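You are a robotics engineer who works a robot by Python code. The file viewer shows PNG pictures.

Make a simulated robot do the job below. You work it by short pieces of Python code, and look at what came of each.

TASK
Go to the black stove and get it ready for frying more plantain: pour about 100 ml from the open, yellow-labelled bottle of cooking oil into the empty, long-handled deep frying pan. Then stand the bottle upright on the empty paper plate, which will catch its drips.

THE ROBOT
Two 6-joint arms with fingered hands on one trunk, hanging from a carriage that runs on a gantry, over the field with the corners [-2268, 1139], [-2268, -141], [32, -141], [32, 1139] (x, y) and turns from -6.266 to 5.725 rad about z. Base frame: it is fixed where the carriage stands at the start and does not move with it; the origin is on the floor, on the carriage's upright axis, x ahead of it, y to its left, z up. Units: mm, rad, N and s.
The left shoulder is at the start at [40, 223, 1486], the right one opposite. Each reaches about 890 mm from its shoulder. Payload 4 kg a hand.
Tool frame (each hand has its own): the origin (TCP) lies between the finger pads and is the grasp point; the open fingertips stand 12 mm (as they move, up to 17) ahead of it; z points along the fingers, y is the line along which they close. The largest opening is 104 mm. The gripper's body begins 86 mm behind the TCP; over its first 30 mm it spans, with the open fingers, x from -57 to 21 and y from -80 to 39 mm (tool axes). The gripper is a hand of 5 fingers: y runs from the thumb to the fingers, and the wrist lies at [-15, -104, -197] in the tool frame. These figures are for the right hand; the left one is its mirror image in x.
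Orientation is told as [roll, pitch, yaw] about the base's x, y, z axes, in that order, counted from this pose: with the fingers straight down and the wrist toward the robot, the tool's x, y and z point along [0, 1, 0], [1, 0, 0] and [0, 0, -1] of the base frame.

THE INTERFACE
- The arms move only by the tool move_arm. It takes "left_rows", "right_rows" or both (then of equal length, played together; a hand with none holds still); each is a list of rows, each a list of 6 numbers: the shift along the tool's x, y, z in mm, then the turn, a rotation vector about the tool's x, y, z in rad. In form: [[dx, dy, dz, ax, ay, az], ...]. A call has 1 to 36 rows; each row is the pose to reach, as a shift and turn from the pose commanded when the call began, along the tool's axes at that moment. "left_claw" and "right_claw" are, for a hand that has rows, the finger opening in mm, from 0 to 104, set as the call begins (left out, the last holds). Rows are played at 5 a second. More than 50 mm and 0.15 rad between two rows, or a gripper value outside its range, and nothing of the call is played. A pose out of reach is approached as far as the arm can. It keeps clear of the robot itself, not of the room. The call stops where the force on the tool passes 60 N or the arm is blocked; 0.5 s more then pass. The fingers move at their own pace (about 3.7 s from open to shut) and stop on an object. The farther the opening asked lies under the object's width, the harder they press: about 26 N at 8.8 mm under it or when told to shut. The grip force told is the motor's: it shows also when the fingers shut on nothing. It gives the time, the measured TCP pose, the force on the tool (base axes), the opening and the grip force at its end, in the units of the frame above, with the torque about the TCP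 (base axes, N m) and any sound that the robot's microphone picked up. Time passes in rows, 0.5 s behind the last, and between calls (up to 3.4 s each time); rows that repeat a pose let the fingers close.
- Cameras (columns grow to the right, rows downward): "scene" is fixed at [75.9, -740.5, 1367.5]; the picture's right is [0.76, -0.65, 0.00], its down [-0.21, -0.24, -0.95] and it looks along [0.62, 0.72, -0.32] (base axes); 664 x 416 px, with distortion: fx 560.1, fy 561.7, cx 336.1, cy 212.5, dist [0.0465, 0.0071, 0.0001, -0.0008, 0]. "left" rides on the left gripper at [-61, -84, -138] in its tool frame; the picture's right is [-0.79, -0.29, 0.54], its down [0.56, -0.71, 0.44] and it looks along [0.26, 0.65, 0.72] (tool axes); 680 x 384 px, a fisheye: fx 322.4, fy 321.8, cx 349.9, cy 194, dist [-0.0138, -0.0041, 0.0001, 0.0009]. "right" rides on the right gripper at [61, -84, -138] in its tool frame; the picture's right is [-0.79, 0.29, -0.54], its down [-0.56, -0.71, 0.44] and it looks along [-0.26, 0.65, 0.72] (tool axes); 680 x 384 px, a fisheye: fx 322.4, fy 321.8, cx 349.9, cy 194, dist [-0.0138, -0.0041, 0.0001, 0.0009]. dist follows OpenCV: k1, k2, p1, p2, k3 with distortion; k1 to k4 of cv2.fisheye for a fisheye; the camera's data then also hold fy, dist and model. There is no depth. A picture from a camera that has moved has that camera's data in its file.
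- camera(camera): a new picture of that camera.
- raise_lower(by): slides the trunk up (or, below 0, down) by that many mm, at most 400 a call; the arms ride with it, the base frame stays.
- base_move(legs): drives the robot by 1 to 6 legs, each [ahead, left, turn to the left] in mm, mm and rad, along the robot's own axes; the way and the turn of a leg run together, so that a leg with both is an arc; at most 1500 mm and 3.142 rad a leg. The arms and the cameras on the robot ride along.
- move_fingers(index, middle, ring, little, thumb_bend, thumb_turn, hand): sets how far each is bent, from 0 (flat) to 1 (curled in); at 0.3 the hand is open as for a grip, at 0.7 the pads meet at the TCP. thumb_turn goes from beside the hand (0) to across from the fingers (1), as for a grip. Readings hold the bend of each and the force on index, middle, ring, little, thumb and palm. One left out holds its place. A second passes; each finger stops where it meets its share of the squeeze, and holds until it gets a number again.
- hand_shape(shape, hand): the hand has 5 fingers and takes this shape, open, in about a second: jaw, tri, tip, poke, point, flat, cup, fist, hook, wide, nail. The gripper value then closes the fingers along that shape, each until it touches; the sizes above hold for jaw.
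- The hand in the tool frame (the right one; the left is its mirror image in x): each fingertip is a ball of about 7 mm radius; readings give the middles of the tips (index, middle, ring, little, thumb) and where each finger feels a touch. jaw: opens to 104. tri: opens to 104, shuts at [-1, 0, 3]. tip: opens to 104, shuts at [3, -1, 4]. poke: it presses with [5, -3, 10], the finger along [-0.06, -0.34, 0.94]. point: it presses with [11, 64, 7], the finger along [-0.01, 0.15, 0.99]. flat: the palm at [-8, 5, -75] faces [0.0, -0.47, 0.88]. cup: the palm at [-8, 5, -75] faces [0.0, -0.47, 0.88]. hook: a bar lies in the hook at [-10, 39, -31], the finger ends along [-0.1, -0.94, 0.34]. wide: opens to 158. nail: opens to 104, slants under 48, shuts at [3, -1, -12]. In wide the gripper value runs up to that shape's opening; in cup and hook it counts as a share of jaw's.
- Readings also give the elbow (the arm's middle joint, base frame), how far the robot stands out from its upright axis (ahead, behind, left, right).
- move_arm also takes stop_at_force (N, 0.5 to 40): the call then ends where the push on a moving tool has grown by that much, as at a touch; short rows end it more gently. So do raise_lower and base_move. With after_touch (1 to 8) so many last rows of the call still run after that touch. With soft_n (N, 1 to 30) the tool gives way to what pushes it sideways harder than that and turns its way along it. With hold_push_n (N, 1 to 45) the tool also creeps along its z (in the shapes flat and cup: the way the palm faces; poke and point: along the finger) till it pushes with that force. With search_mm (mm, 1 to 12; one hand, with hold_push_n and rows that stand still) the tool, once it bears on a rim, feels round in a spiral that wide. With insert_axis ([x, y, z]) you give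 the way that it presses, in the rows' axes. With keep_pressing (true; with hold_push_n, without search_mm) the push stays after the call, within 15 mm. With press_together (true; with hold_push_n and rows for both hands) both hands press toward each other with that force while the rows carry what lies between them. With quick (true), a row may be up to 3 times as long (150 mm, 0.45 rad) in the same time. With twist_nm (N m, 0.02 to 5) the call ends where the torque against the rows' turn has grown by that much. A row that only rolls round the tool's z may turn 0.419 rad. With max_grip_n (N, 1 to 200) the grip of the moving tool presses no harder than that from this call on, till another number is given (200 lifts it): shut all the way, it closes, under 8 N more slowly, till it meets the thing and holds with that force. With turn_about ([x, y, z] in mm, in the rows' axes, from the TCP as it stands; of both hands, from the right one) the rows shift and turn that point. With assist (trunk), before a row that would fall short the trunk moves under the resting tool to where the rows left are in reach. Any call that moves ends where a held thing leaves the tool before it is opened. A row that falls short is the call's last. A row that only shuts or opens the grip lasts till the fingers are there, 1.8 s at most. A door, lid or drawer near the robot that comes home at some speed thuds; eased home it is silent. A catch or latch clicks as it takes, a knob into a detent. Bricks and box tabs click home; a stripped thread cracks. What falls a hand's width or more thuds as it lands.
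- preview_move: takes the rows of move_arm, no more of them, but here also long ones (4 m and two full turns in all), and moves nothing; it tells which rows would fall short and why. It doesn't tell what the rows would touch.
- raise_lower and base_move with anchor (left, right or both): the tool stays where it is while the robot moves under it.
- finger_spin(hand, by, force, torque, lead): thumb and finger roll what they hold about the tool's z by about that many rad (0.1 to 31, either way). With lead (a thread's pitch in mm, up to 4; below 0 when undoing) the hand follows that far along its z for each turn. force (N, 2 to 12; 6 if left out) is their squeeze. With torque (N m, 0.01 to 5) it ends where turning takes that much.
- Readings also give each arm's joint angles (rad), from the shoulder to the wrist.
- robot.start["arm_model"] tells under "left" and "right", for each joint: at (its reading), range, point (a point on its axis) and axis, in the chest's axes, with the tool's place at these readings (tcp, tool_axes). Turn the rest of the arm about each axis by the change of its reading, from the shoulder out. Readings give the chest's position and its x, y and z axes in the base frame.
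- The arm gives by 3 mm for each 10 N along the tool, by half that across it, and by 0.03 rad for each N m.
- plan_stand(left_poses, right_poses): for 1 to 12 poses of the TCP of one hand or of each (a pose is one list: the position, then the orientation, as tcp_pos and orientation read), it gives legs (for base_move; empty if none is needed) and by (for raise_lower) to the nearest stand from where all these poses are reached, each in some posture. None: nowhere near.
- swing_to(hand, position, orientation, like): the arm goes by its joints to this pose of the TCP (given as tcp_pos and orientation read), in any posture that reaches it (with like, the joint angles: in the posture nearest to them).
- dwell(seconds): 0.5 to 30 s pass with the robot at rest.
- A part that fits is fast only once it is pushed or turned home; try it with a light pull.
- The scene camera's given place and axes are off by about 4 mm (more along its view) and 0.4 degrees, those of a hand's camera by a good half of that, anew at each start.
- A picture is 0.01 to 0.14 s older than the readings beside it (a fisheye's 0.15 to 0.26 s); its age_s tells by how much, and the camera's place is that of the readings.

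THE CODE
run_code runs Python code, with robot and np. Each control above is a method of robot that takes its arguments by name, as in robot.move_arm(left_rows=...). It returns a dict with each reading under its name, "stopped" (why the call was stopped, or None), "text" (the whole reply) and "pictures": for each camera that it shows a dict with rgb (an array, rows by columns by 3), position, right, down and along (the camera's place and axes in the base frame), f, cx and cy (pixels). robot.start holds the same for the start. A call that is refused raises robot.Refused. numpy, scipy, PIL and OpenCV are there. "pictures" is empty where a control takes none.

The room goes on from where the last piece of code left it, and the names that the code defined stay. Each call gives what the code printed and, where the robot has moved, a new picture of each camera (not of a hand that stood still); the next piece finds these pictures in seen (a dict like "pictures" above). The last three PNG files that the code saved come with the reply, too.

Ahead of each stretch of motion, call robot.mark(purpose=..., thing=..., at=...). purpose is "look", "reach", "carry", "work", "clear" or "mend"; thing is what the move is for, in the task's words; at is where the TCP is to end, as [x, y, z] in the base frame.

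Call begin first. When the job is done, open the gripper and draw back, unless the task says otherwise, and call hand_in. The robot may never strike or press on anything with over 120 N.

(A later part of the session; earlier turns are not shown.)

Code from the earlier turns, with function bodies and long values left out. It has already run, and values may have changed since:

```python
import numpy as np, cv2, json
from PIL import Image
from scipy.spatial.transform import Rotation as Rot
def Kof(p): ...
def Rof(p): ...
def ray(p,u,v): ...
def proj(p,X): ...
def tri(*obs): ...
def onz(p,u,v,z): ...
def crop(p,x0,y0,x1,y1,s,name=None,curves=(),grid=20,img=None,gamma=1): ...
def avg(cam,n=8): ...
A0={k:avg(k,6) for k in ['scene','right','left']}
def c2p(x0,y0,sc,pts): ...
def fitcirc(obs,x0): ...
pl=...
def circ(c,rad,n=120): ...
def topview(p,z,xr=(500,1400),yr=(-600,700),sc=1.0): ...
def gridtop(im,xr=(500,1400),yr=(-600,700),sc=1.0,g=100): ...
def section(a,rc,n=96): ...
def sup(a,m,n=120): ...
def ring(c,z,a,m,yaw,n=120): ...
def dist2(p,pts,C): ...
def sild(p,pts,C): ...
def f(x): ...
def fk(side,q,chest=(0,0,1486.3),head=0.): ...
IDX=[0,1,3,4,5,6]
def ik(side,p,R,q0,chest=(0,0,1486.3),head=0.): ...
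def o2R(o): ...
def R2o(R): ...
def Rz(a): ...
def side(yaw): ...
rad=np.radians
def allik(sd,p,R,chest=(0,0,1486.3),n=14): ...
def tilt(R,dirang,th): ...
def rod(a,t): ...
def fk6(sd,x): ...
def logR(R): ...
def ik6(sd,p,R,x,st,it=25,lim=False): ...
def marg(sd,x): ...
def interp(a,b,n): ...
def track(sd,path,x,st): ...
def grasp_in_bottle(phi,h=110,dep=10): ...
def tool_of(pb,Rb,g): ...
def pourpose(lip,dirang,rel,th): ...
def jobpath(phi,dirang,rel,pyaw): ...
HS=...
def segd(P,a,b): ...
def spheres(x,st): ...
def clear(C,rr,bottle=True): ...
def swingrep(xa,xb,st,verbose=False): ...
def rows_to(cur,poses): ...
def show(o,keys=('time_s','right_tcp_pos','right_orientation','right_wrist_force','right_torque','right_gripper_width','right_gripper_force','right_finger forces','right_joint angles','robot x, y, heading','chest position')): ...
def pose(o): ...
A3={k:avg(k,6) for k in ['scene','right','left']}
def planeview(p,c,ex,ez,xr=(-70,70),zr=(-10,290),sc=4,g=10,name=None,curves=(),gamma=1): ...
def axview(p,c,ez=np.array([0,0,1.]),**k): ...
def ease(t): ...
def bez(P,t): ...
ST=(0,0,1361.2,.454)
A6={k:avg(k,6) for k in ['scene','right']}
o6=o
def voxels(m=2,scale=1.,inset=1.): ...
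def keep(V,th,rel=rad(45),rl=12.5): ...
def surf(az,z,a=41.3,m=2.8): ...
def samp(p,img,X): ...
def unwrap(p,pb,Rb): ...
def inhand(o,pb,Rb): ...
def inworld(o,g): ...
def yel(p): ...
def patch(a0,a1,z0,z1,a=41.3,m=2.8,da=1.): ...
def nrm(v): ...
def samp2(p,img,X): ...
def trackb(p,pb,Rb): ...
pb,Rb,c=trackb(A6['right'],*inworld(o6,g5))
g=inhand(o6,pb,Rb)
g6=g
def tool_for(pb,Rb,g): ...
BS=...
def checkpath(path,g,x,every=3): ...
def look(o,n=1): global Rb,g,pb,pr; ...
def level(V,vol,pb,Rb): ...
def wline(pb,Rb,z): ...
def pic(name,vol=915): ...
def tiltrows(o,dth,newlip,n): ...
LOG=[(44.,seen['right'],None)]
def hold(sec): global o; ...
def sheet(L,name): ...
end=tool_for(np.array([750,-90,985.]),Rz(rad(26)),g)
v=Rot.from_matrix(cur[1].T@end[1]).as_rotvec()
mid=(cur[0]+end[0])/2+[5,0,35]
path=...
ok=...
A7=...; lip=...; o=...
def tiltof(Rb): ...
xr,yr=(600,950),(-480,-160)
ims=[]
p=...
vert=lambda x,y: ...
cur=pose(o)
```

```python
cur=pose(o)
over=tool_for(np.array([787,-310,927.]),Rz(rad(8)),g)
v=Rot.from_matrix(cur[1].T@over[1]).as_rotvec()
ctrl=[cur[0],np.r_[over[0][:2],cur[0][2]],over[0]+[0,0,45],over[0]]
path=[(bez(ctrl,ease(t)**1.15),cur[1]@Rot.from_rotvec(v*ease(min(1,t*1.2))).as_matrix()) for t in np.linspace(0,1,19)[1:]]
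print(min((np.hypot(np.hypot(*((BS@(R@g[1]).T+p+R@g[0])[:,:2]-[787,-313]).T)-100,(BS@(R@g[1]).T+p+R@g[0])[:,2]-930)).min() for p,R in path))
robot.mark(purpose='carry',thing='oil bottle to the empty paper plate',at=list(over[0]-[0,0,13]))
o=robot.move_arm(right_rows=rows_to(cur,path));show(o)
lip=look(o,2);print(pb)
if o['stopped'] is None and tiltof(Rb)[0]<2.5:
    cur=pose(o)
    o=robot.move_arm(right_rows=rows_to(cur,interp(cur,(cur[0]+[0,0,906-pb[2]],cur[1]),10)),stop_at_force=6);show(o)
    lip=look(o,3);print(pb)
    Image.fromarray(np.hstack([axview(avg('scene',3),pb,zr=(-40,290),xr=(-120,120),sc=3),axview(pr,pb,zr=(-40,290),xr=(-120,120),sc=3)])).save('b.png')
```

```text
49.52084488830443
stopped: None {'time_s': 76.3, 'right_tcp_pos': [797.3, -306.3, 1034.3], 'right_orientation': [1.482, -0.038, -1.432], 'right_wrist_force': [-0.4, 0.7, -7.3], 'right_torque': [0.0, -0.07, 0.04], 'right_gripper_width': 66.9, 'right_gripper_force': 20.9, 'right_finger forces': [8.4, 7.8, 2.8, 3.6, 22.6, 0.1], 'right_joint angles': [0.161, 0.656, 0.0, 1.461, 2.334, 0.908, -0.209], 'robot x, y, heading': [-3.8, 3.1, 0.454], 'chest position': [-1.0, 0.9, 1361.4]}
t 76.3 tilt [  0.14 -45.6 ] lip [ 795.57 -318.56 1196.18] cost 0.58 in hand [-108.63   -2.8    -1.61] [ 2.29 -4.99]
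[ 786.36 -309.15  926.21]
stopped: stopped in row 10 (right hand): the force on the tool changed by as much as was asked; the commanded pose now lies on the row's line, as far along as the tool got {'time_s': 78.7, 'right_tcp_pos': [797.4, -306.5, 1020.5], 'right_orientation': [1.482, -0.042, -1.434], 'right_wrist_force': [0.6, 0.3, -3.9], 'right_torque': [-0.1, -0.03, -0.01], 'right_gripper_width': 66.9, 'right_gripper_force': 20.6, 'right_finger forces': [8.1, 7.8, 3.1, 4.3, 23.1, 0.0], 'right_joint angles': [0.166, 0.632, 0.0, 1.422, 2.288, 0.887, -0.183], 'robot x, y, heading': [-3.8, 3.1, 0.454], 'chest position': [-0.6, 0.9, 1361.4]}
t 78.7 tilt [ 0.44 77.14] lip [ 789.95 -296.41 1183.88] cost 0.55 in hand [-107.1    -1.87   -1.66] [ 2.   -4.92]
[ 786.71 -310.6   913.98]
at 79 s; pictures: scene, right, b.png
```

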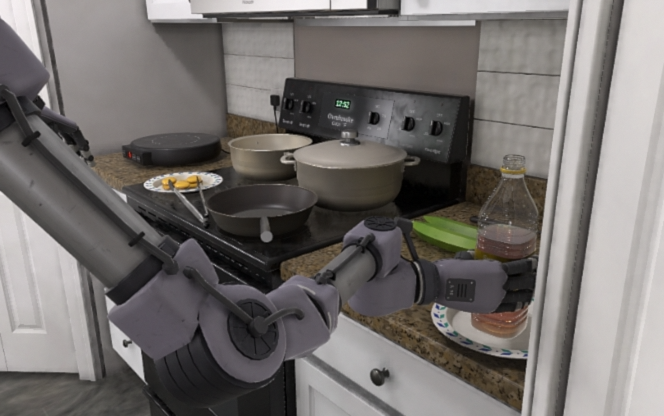

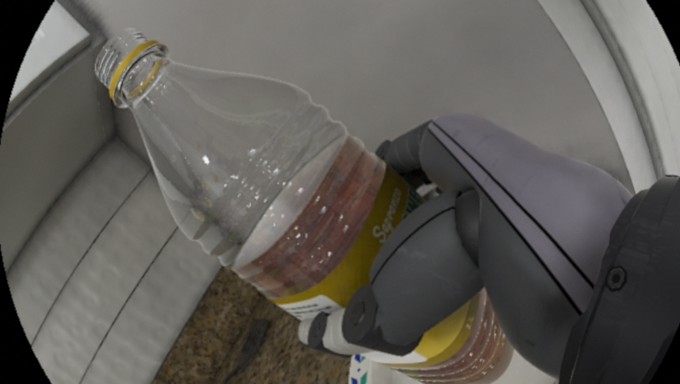

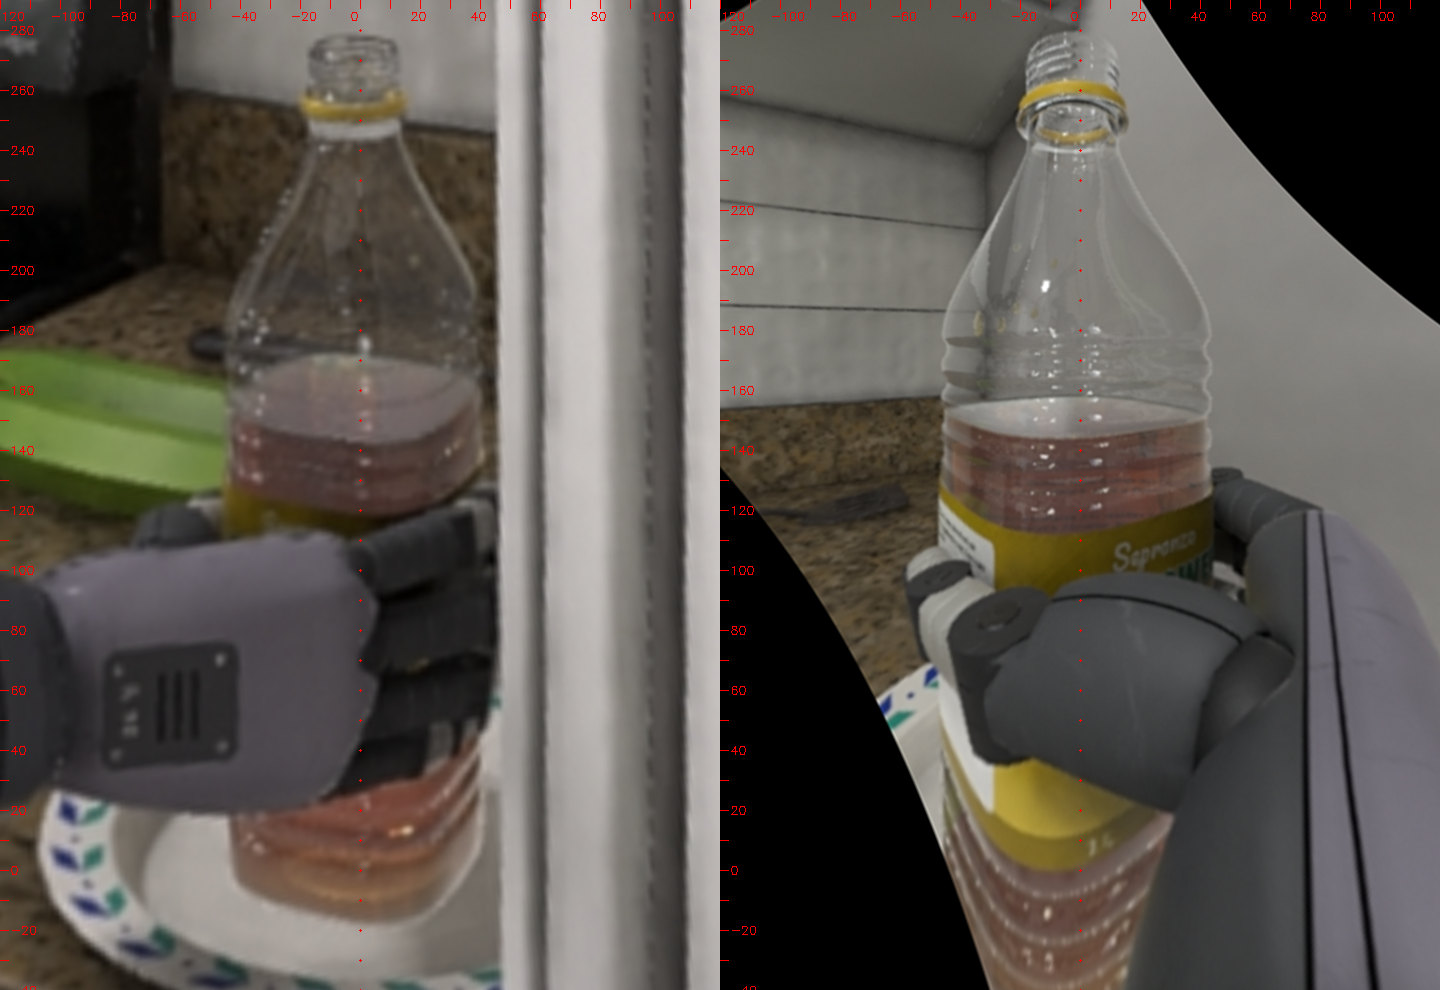

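```python
cur=pose(o);pfin=pb.copy()
zh=cur[1][:,2]*[1,1,0];zh/=np.linalg.norm(zh)
endp=np.array([590,-295,1045.])
robot.mark(purpose='clear',thing='oil bottle on the paper plate',at=list(endp))
o=robot.move_arm(right_rows=rows_to(cur,[(cur[0]-[0,0,.8],cur[1])]*4),right_claw=104);show(o)
if o['right_gripper_width']>100 and max(o['right_finger forces'])<1:
    cur=pose(o)
    path=[(bez([cur[0],cur[0]-zh*80,cur[0]-zh*140+[0,8,5],endp],ease(t)),cur[1]) for t in np.linspace(0,1,14)[1:]]
    print([clear(HS[:,:3]@R.T+p,HS[:,3],False)['wall'] for p,R in path],track('right',path,np.array(o['right_joint angles'])[IDX],ST)[:2])
    o=robot.move_arm(right_rows=rows_to(cur,path));show(o)
A8={k:avg(k,4) for k in ['scene','right','left']}
Image.fromarray(np.vstack([crop(A3['scene'],120,100,560,380,3,grid=0),crop(A8['scene'],120,100,560,380,3,grid=0)])).save('a.png')
Image.fromarray(np.hstack([axview(A8['right'],pfin,zr=(-40,290),xr=(-120,120),sc=3),axview(A8['scene'],pfin,zr=(-40,290),xr=(-120,120),sc=3)])).save('b.png')
Image.fromarray(np.vstack([crop(A3['left'],380,0,680,130,4,grid=0,gamma=.7),crop(A8['left'],380,0,680,130,4,grid=0,gamma=.7)])).save('c.png')
```

```text
stopped: None {'time_s': 82.4, 'right_tcp_pos': [797.6, -306.0, 1021.5], 'right_orientation': [1.481, -0.038, -1.435], 'right_wrist_force': [-0.1, 0.0, -0.4], 'right_torque': [0.03, -0.03, -0.02], 'right_gripper_width': 95.3, 'right_gripper_force': 0.0, 'right_finger forces': [0.0, 0.1, 0.0, 0.1, 0.0, 0.0], 'right_joint angles': [0.166, 0.63, 0.0, 1.421, 2.288, 0.887, -0.18], 'robot x, y, heading': [-3.8, 3.1, 0.454], 'chest position': [0.3, -0.1, 1361.0]}
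at 83 s; pictures: scene, right, a.png, b.png, c.png
```

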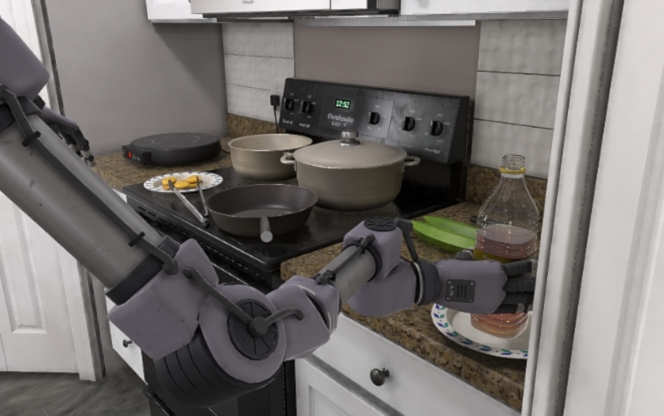

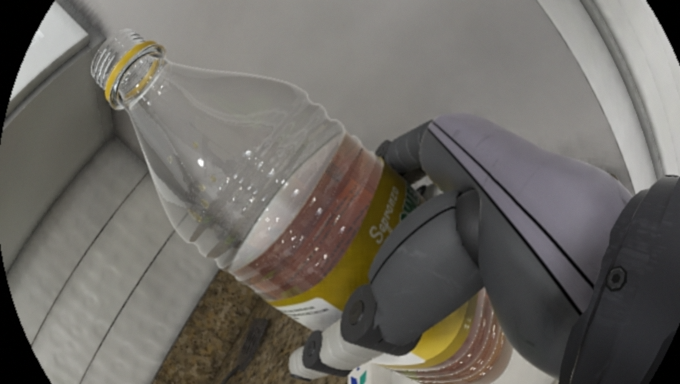

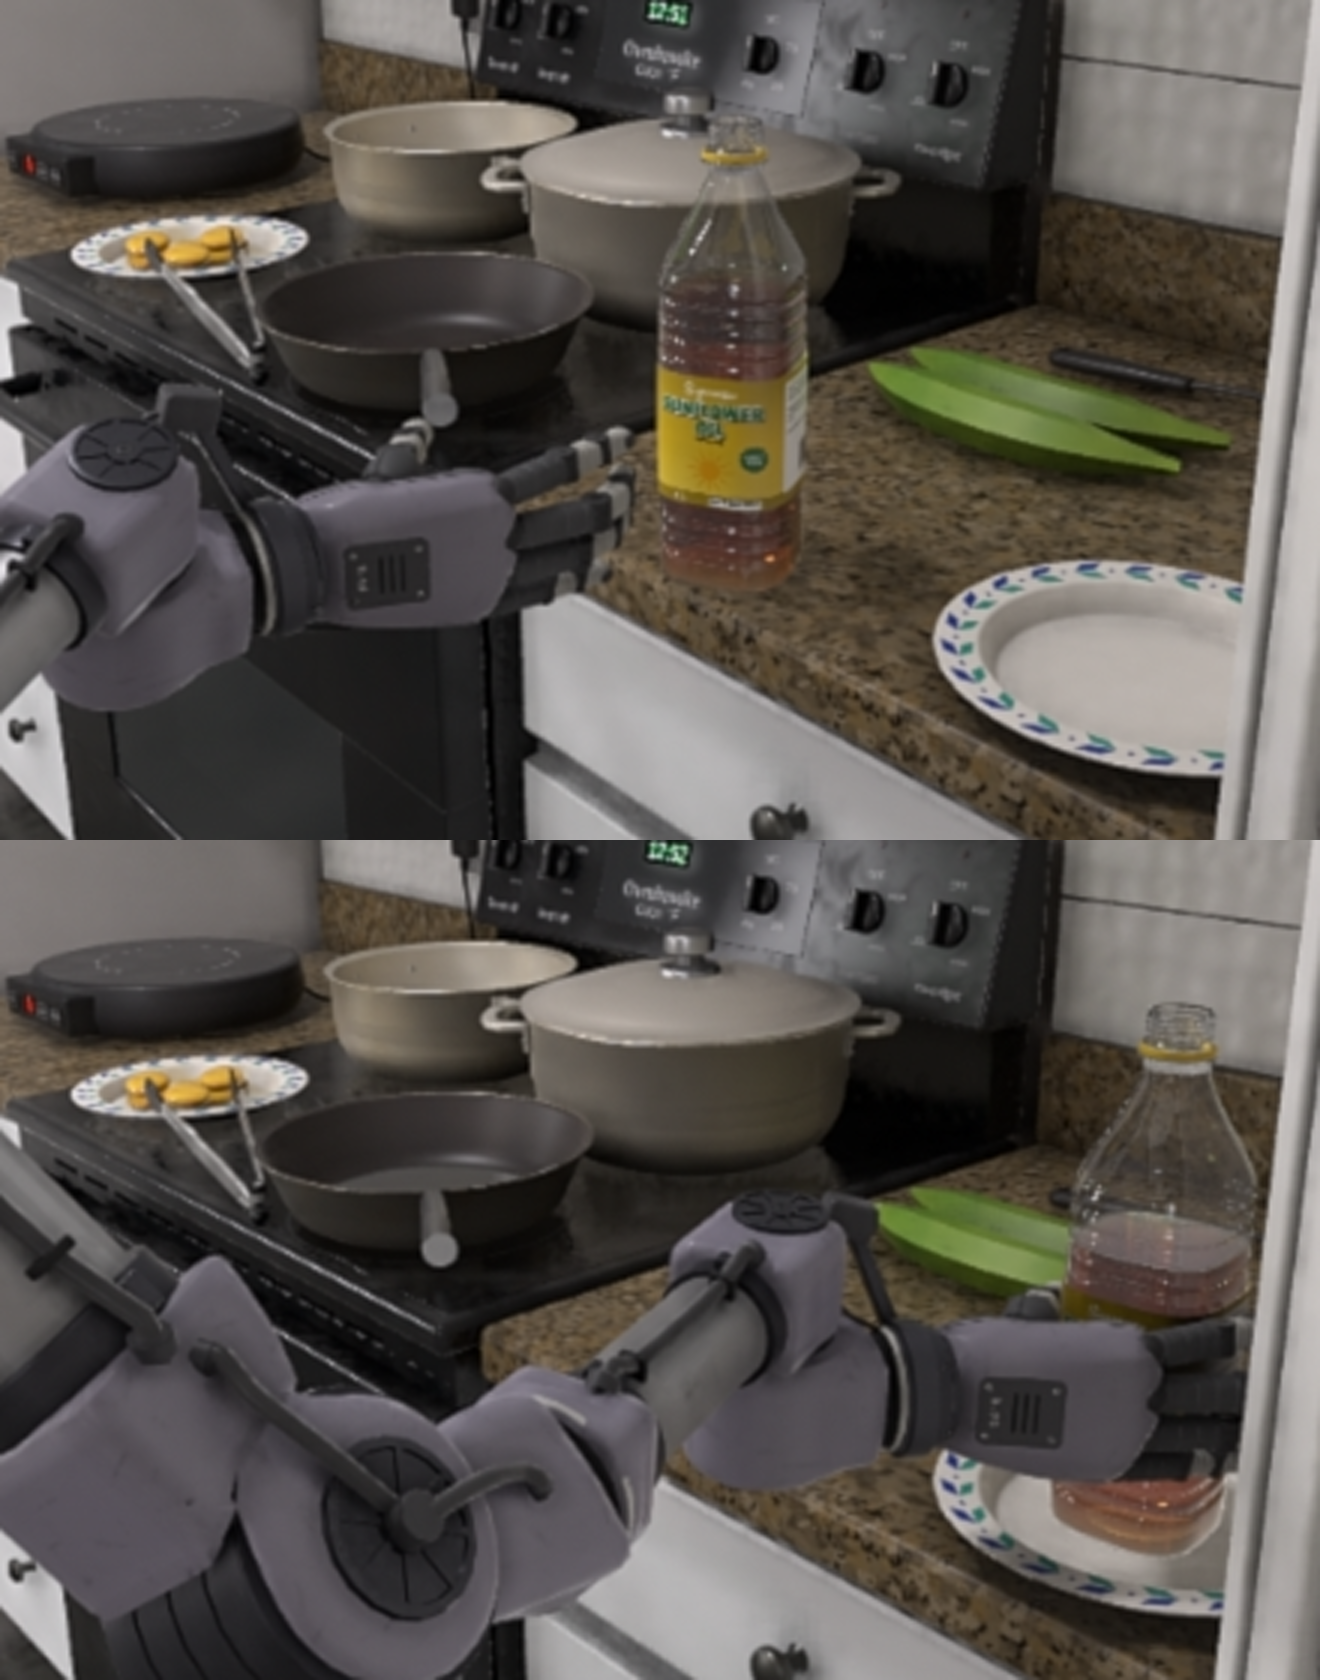

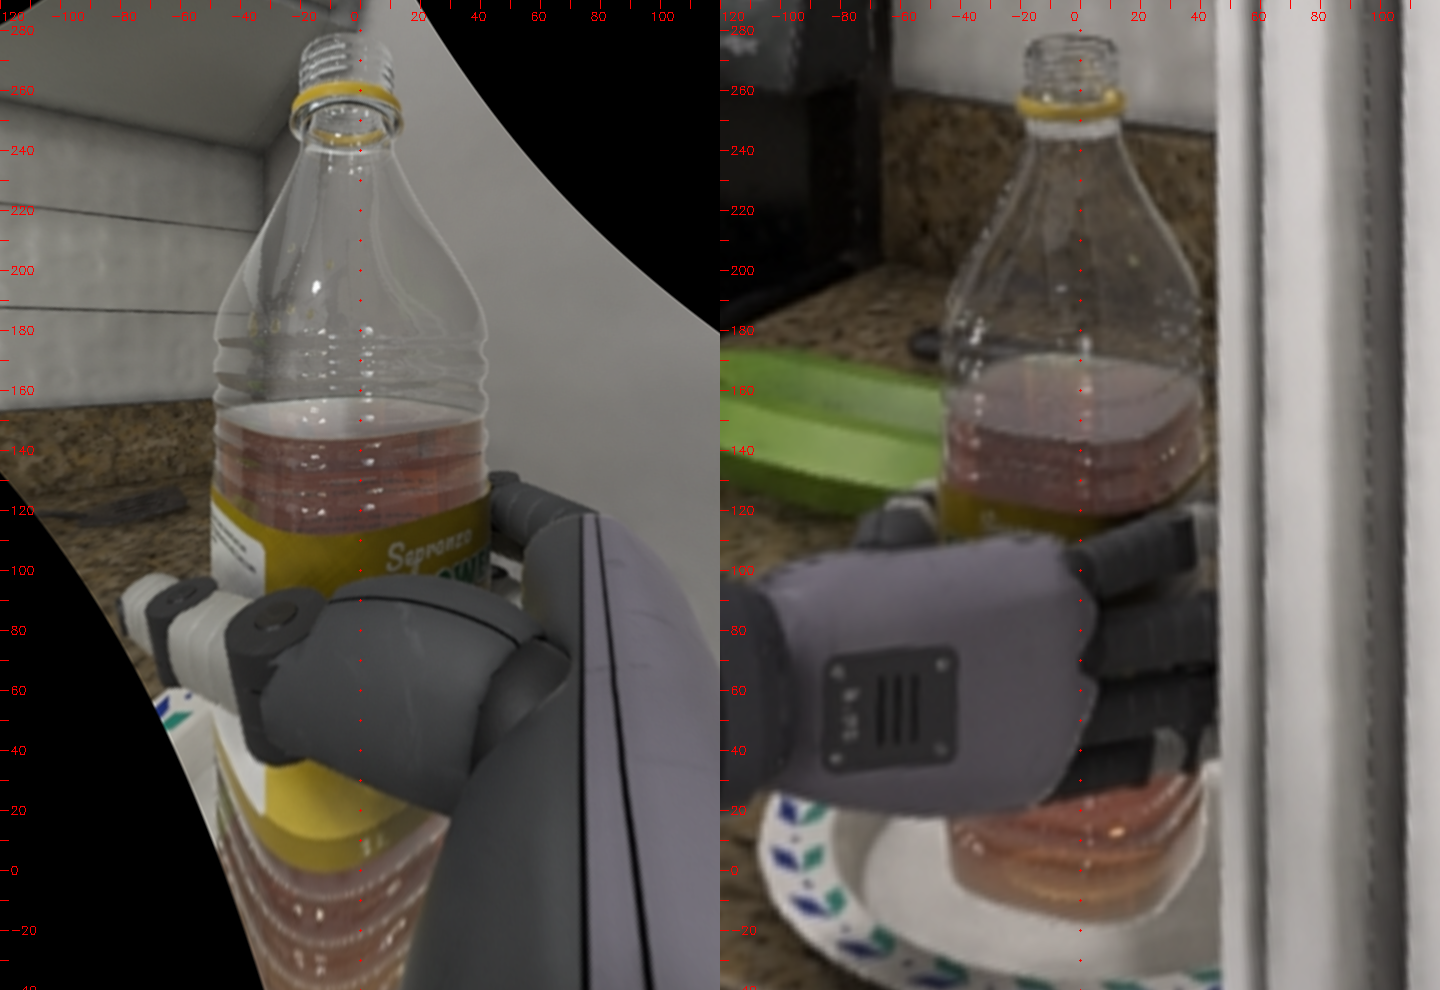

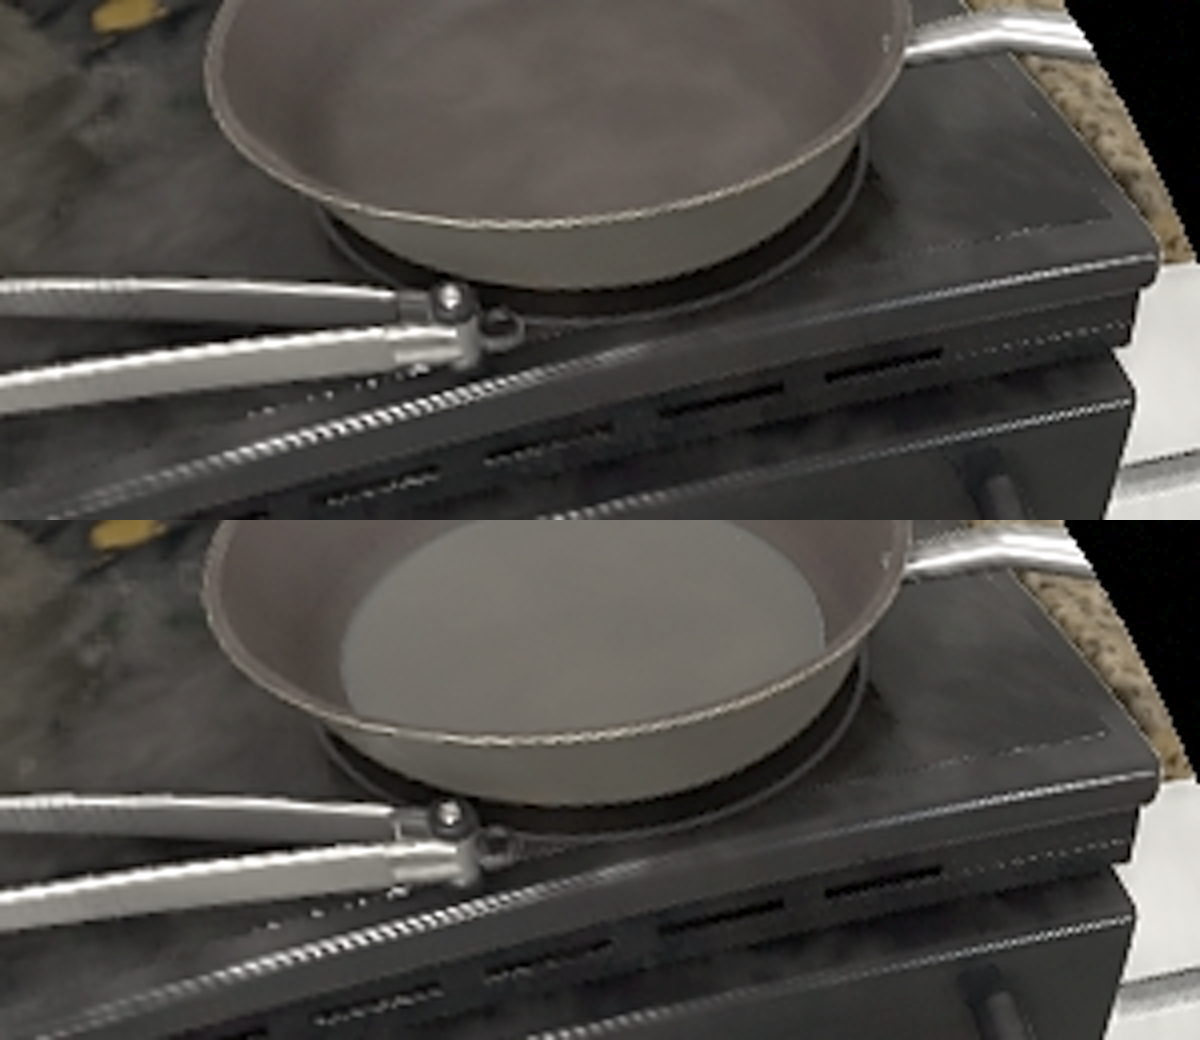

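```python
cur=pose(o)
path=[(bez([cur[0],cur[0]-zh*80,cur[0]-zh*140+[0,8,5],endp],ease(t)),cur[1]) for t in np.linspace(0,1,14)[1:]]
w=[clear(HS[:,:3]@R.T+p,HS[:,3],False)['wall'] for p,R in path];m=track('right',path,np.array(o['right_joint angles'])[IDX],ST)[:2];print(w,m)
assert min(w)>20 and m[0]>0
robot.mark(purpose='clear',thing='oil bottle on the paper plate',at=list(endp))
o=robot.move_arm(right_rows=rows_to(cur,path));show(o)
A8={k:avg(k,4) for k in ['scene','right']}
crop(A8['scene'],120,100,560,380,3,'a.png',grid=0)
Image.fromarray(np.hstack([axview(A8['right'],pfin,zr=(-60,290),xr=(-130,130),sc=3),axview(A8['scene'],pfin,zr=(-60,290),xr=(-130,130),sc=3)])).save('b.png')
```

```text
[34, 33, 31, 29, 28, 27, 33, 36, 44, 55, 65, 73, 76] (np.float64(0.33894365718609265), np.float64(86.67523015780914))
stopped: None {'time_s': 86.4, 'right_tcp_pos': [590.2, -296.1, 1042.8], 'right_orientation': [1.481, -0.038, -1.435], 'right_wrist_force': [0.5, 0.3, 0.2], 'right_torque': [-0.03, 0.01, -0.01], 'right_gripper_width': 95.3, 'right_gripper_force': 0.0, 'right_finger forces': [0.0, 0.0, 0.0, 0.0, 0.0, 0.0], 'right_joint angles': [-0.478, 0.82, 0.0, 2.169, 2.32, 1.393, -0.054], 'robot x, y, heading': [-3.8, 3.1, 0.454], 'chest position': [0.3, -0.1, 1361.0]}
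at 87 s; pictures: scene, right, a.png, b.png
```

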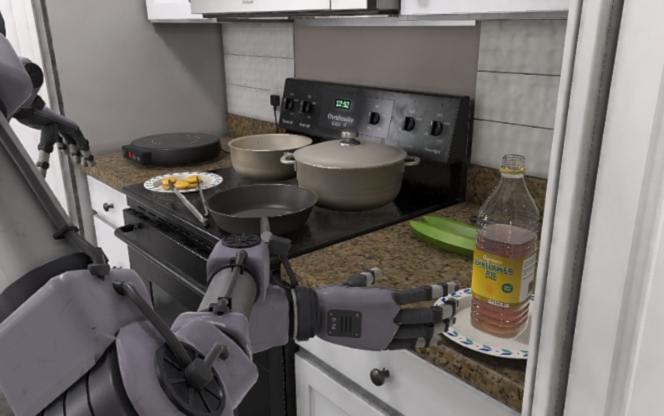

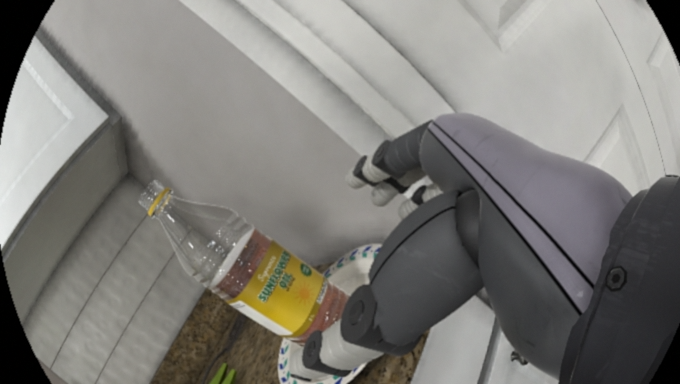

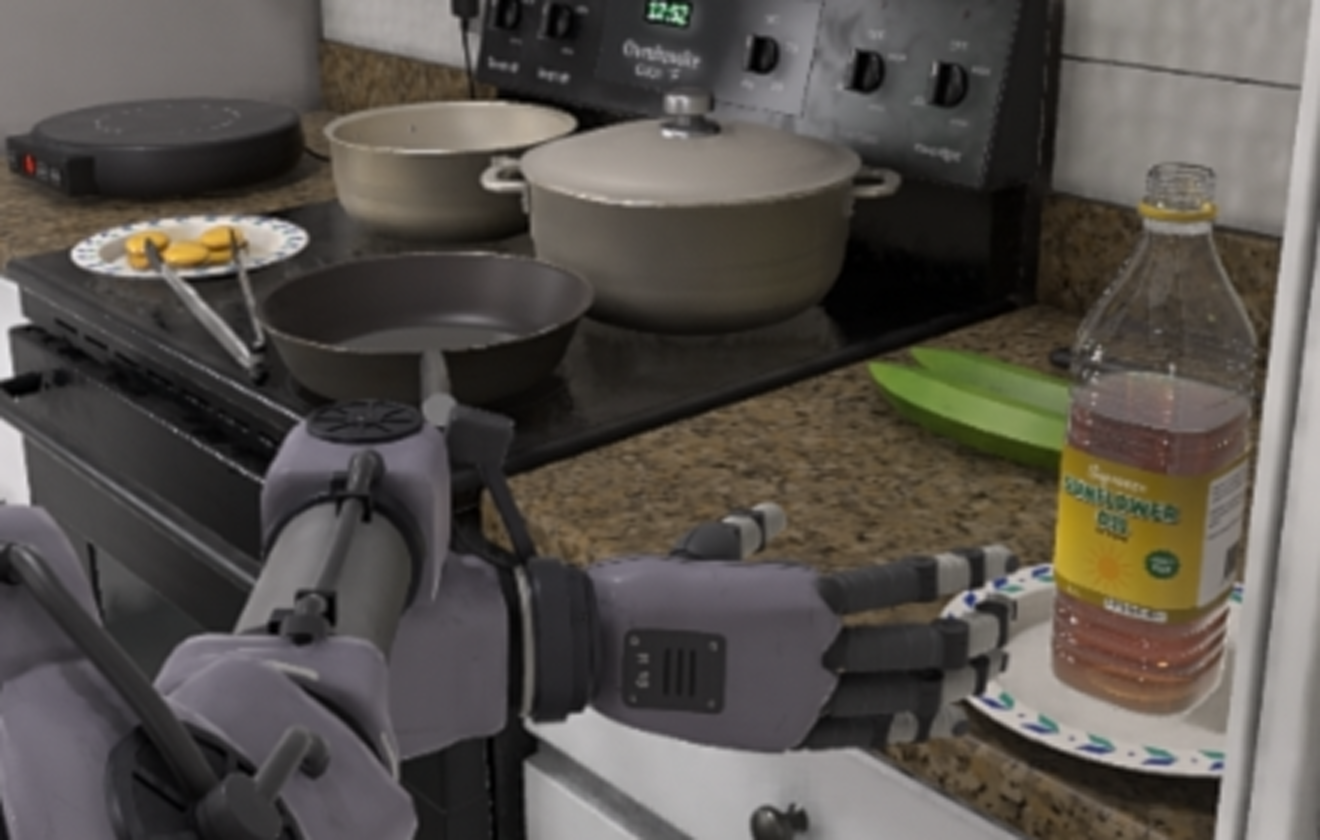

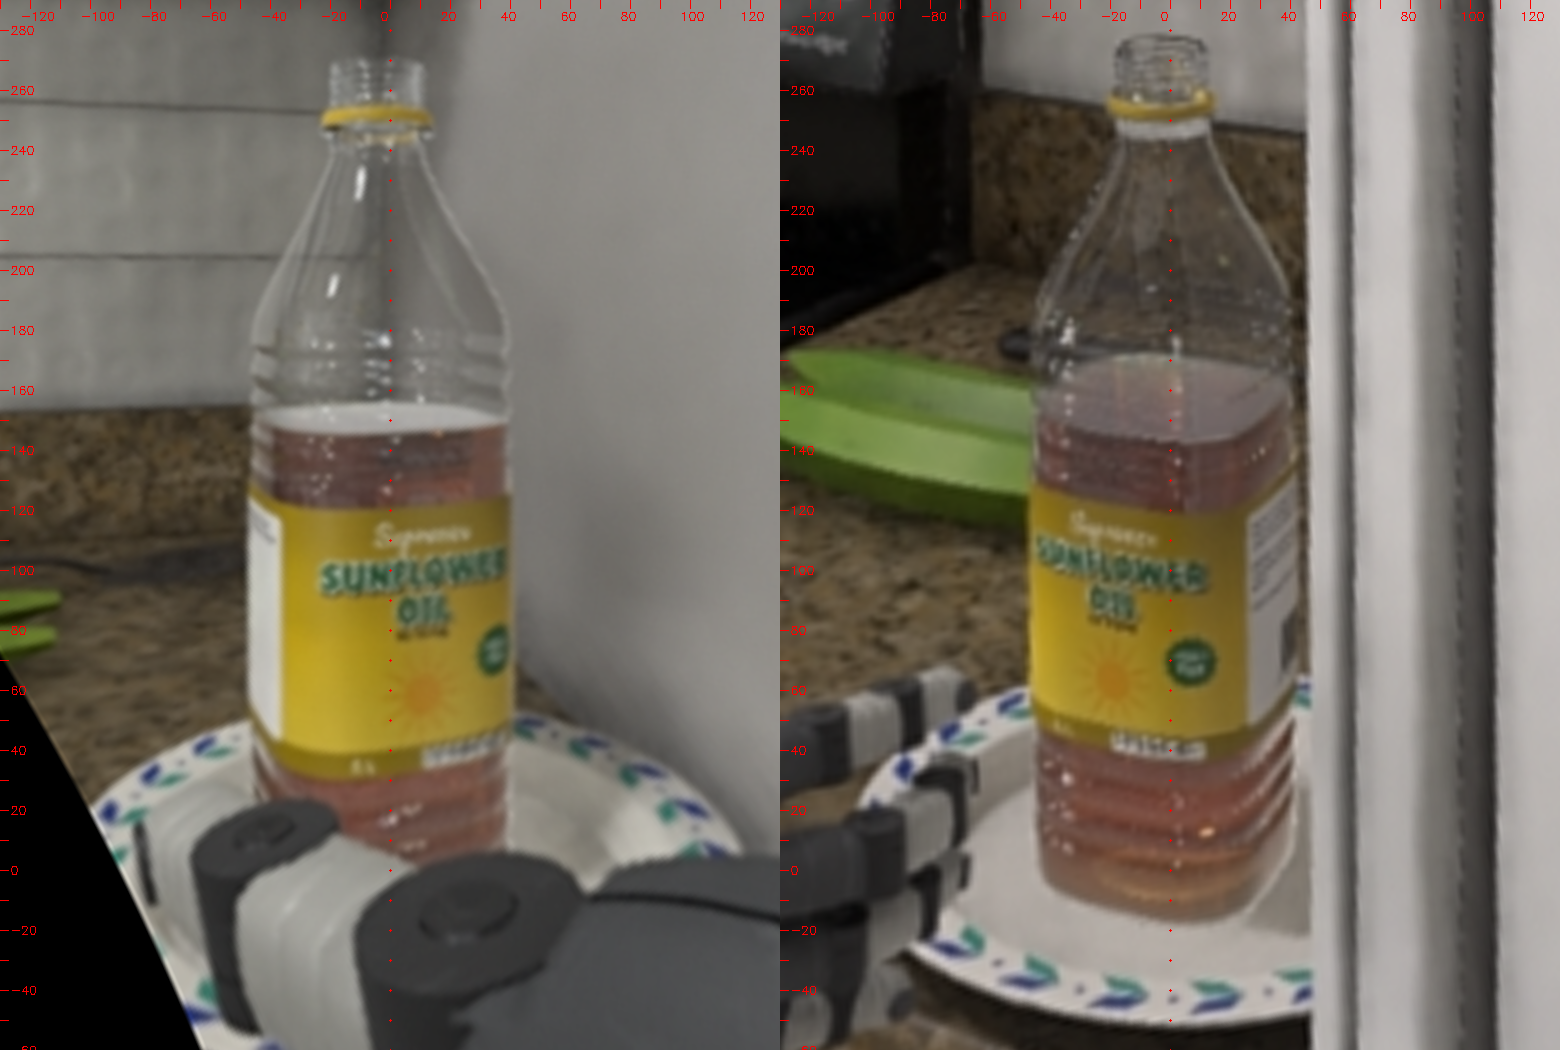

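Request:
hand_in()

```text
Handed in.
```

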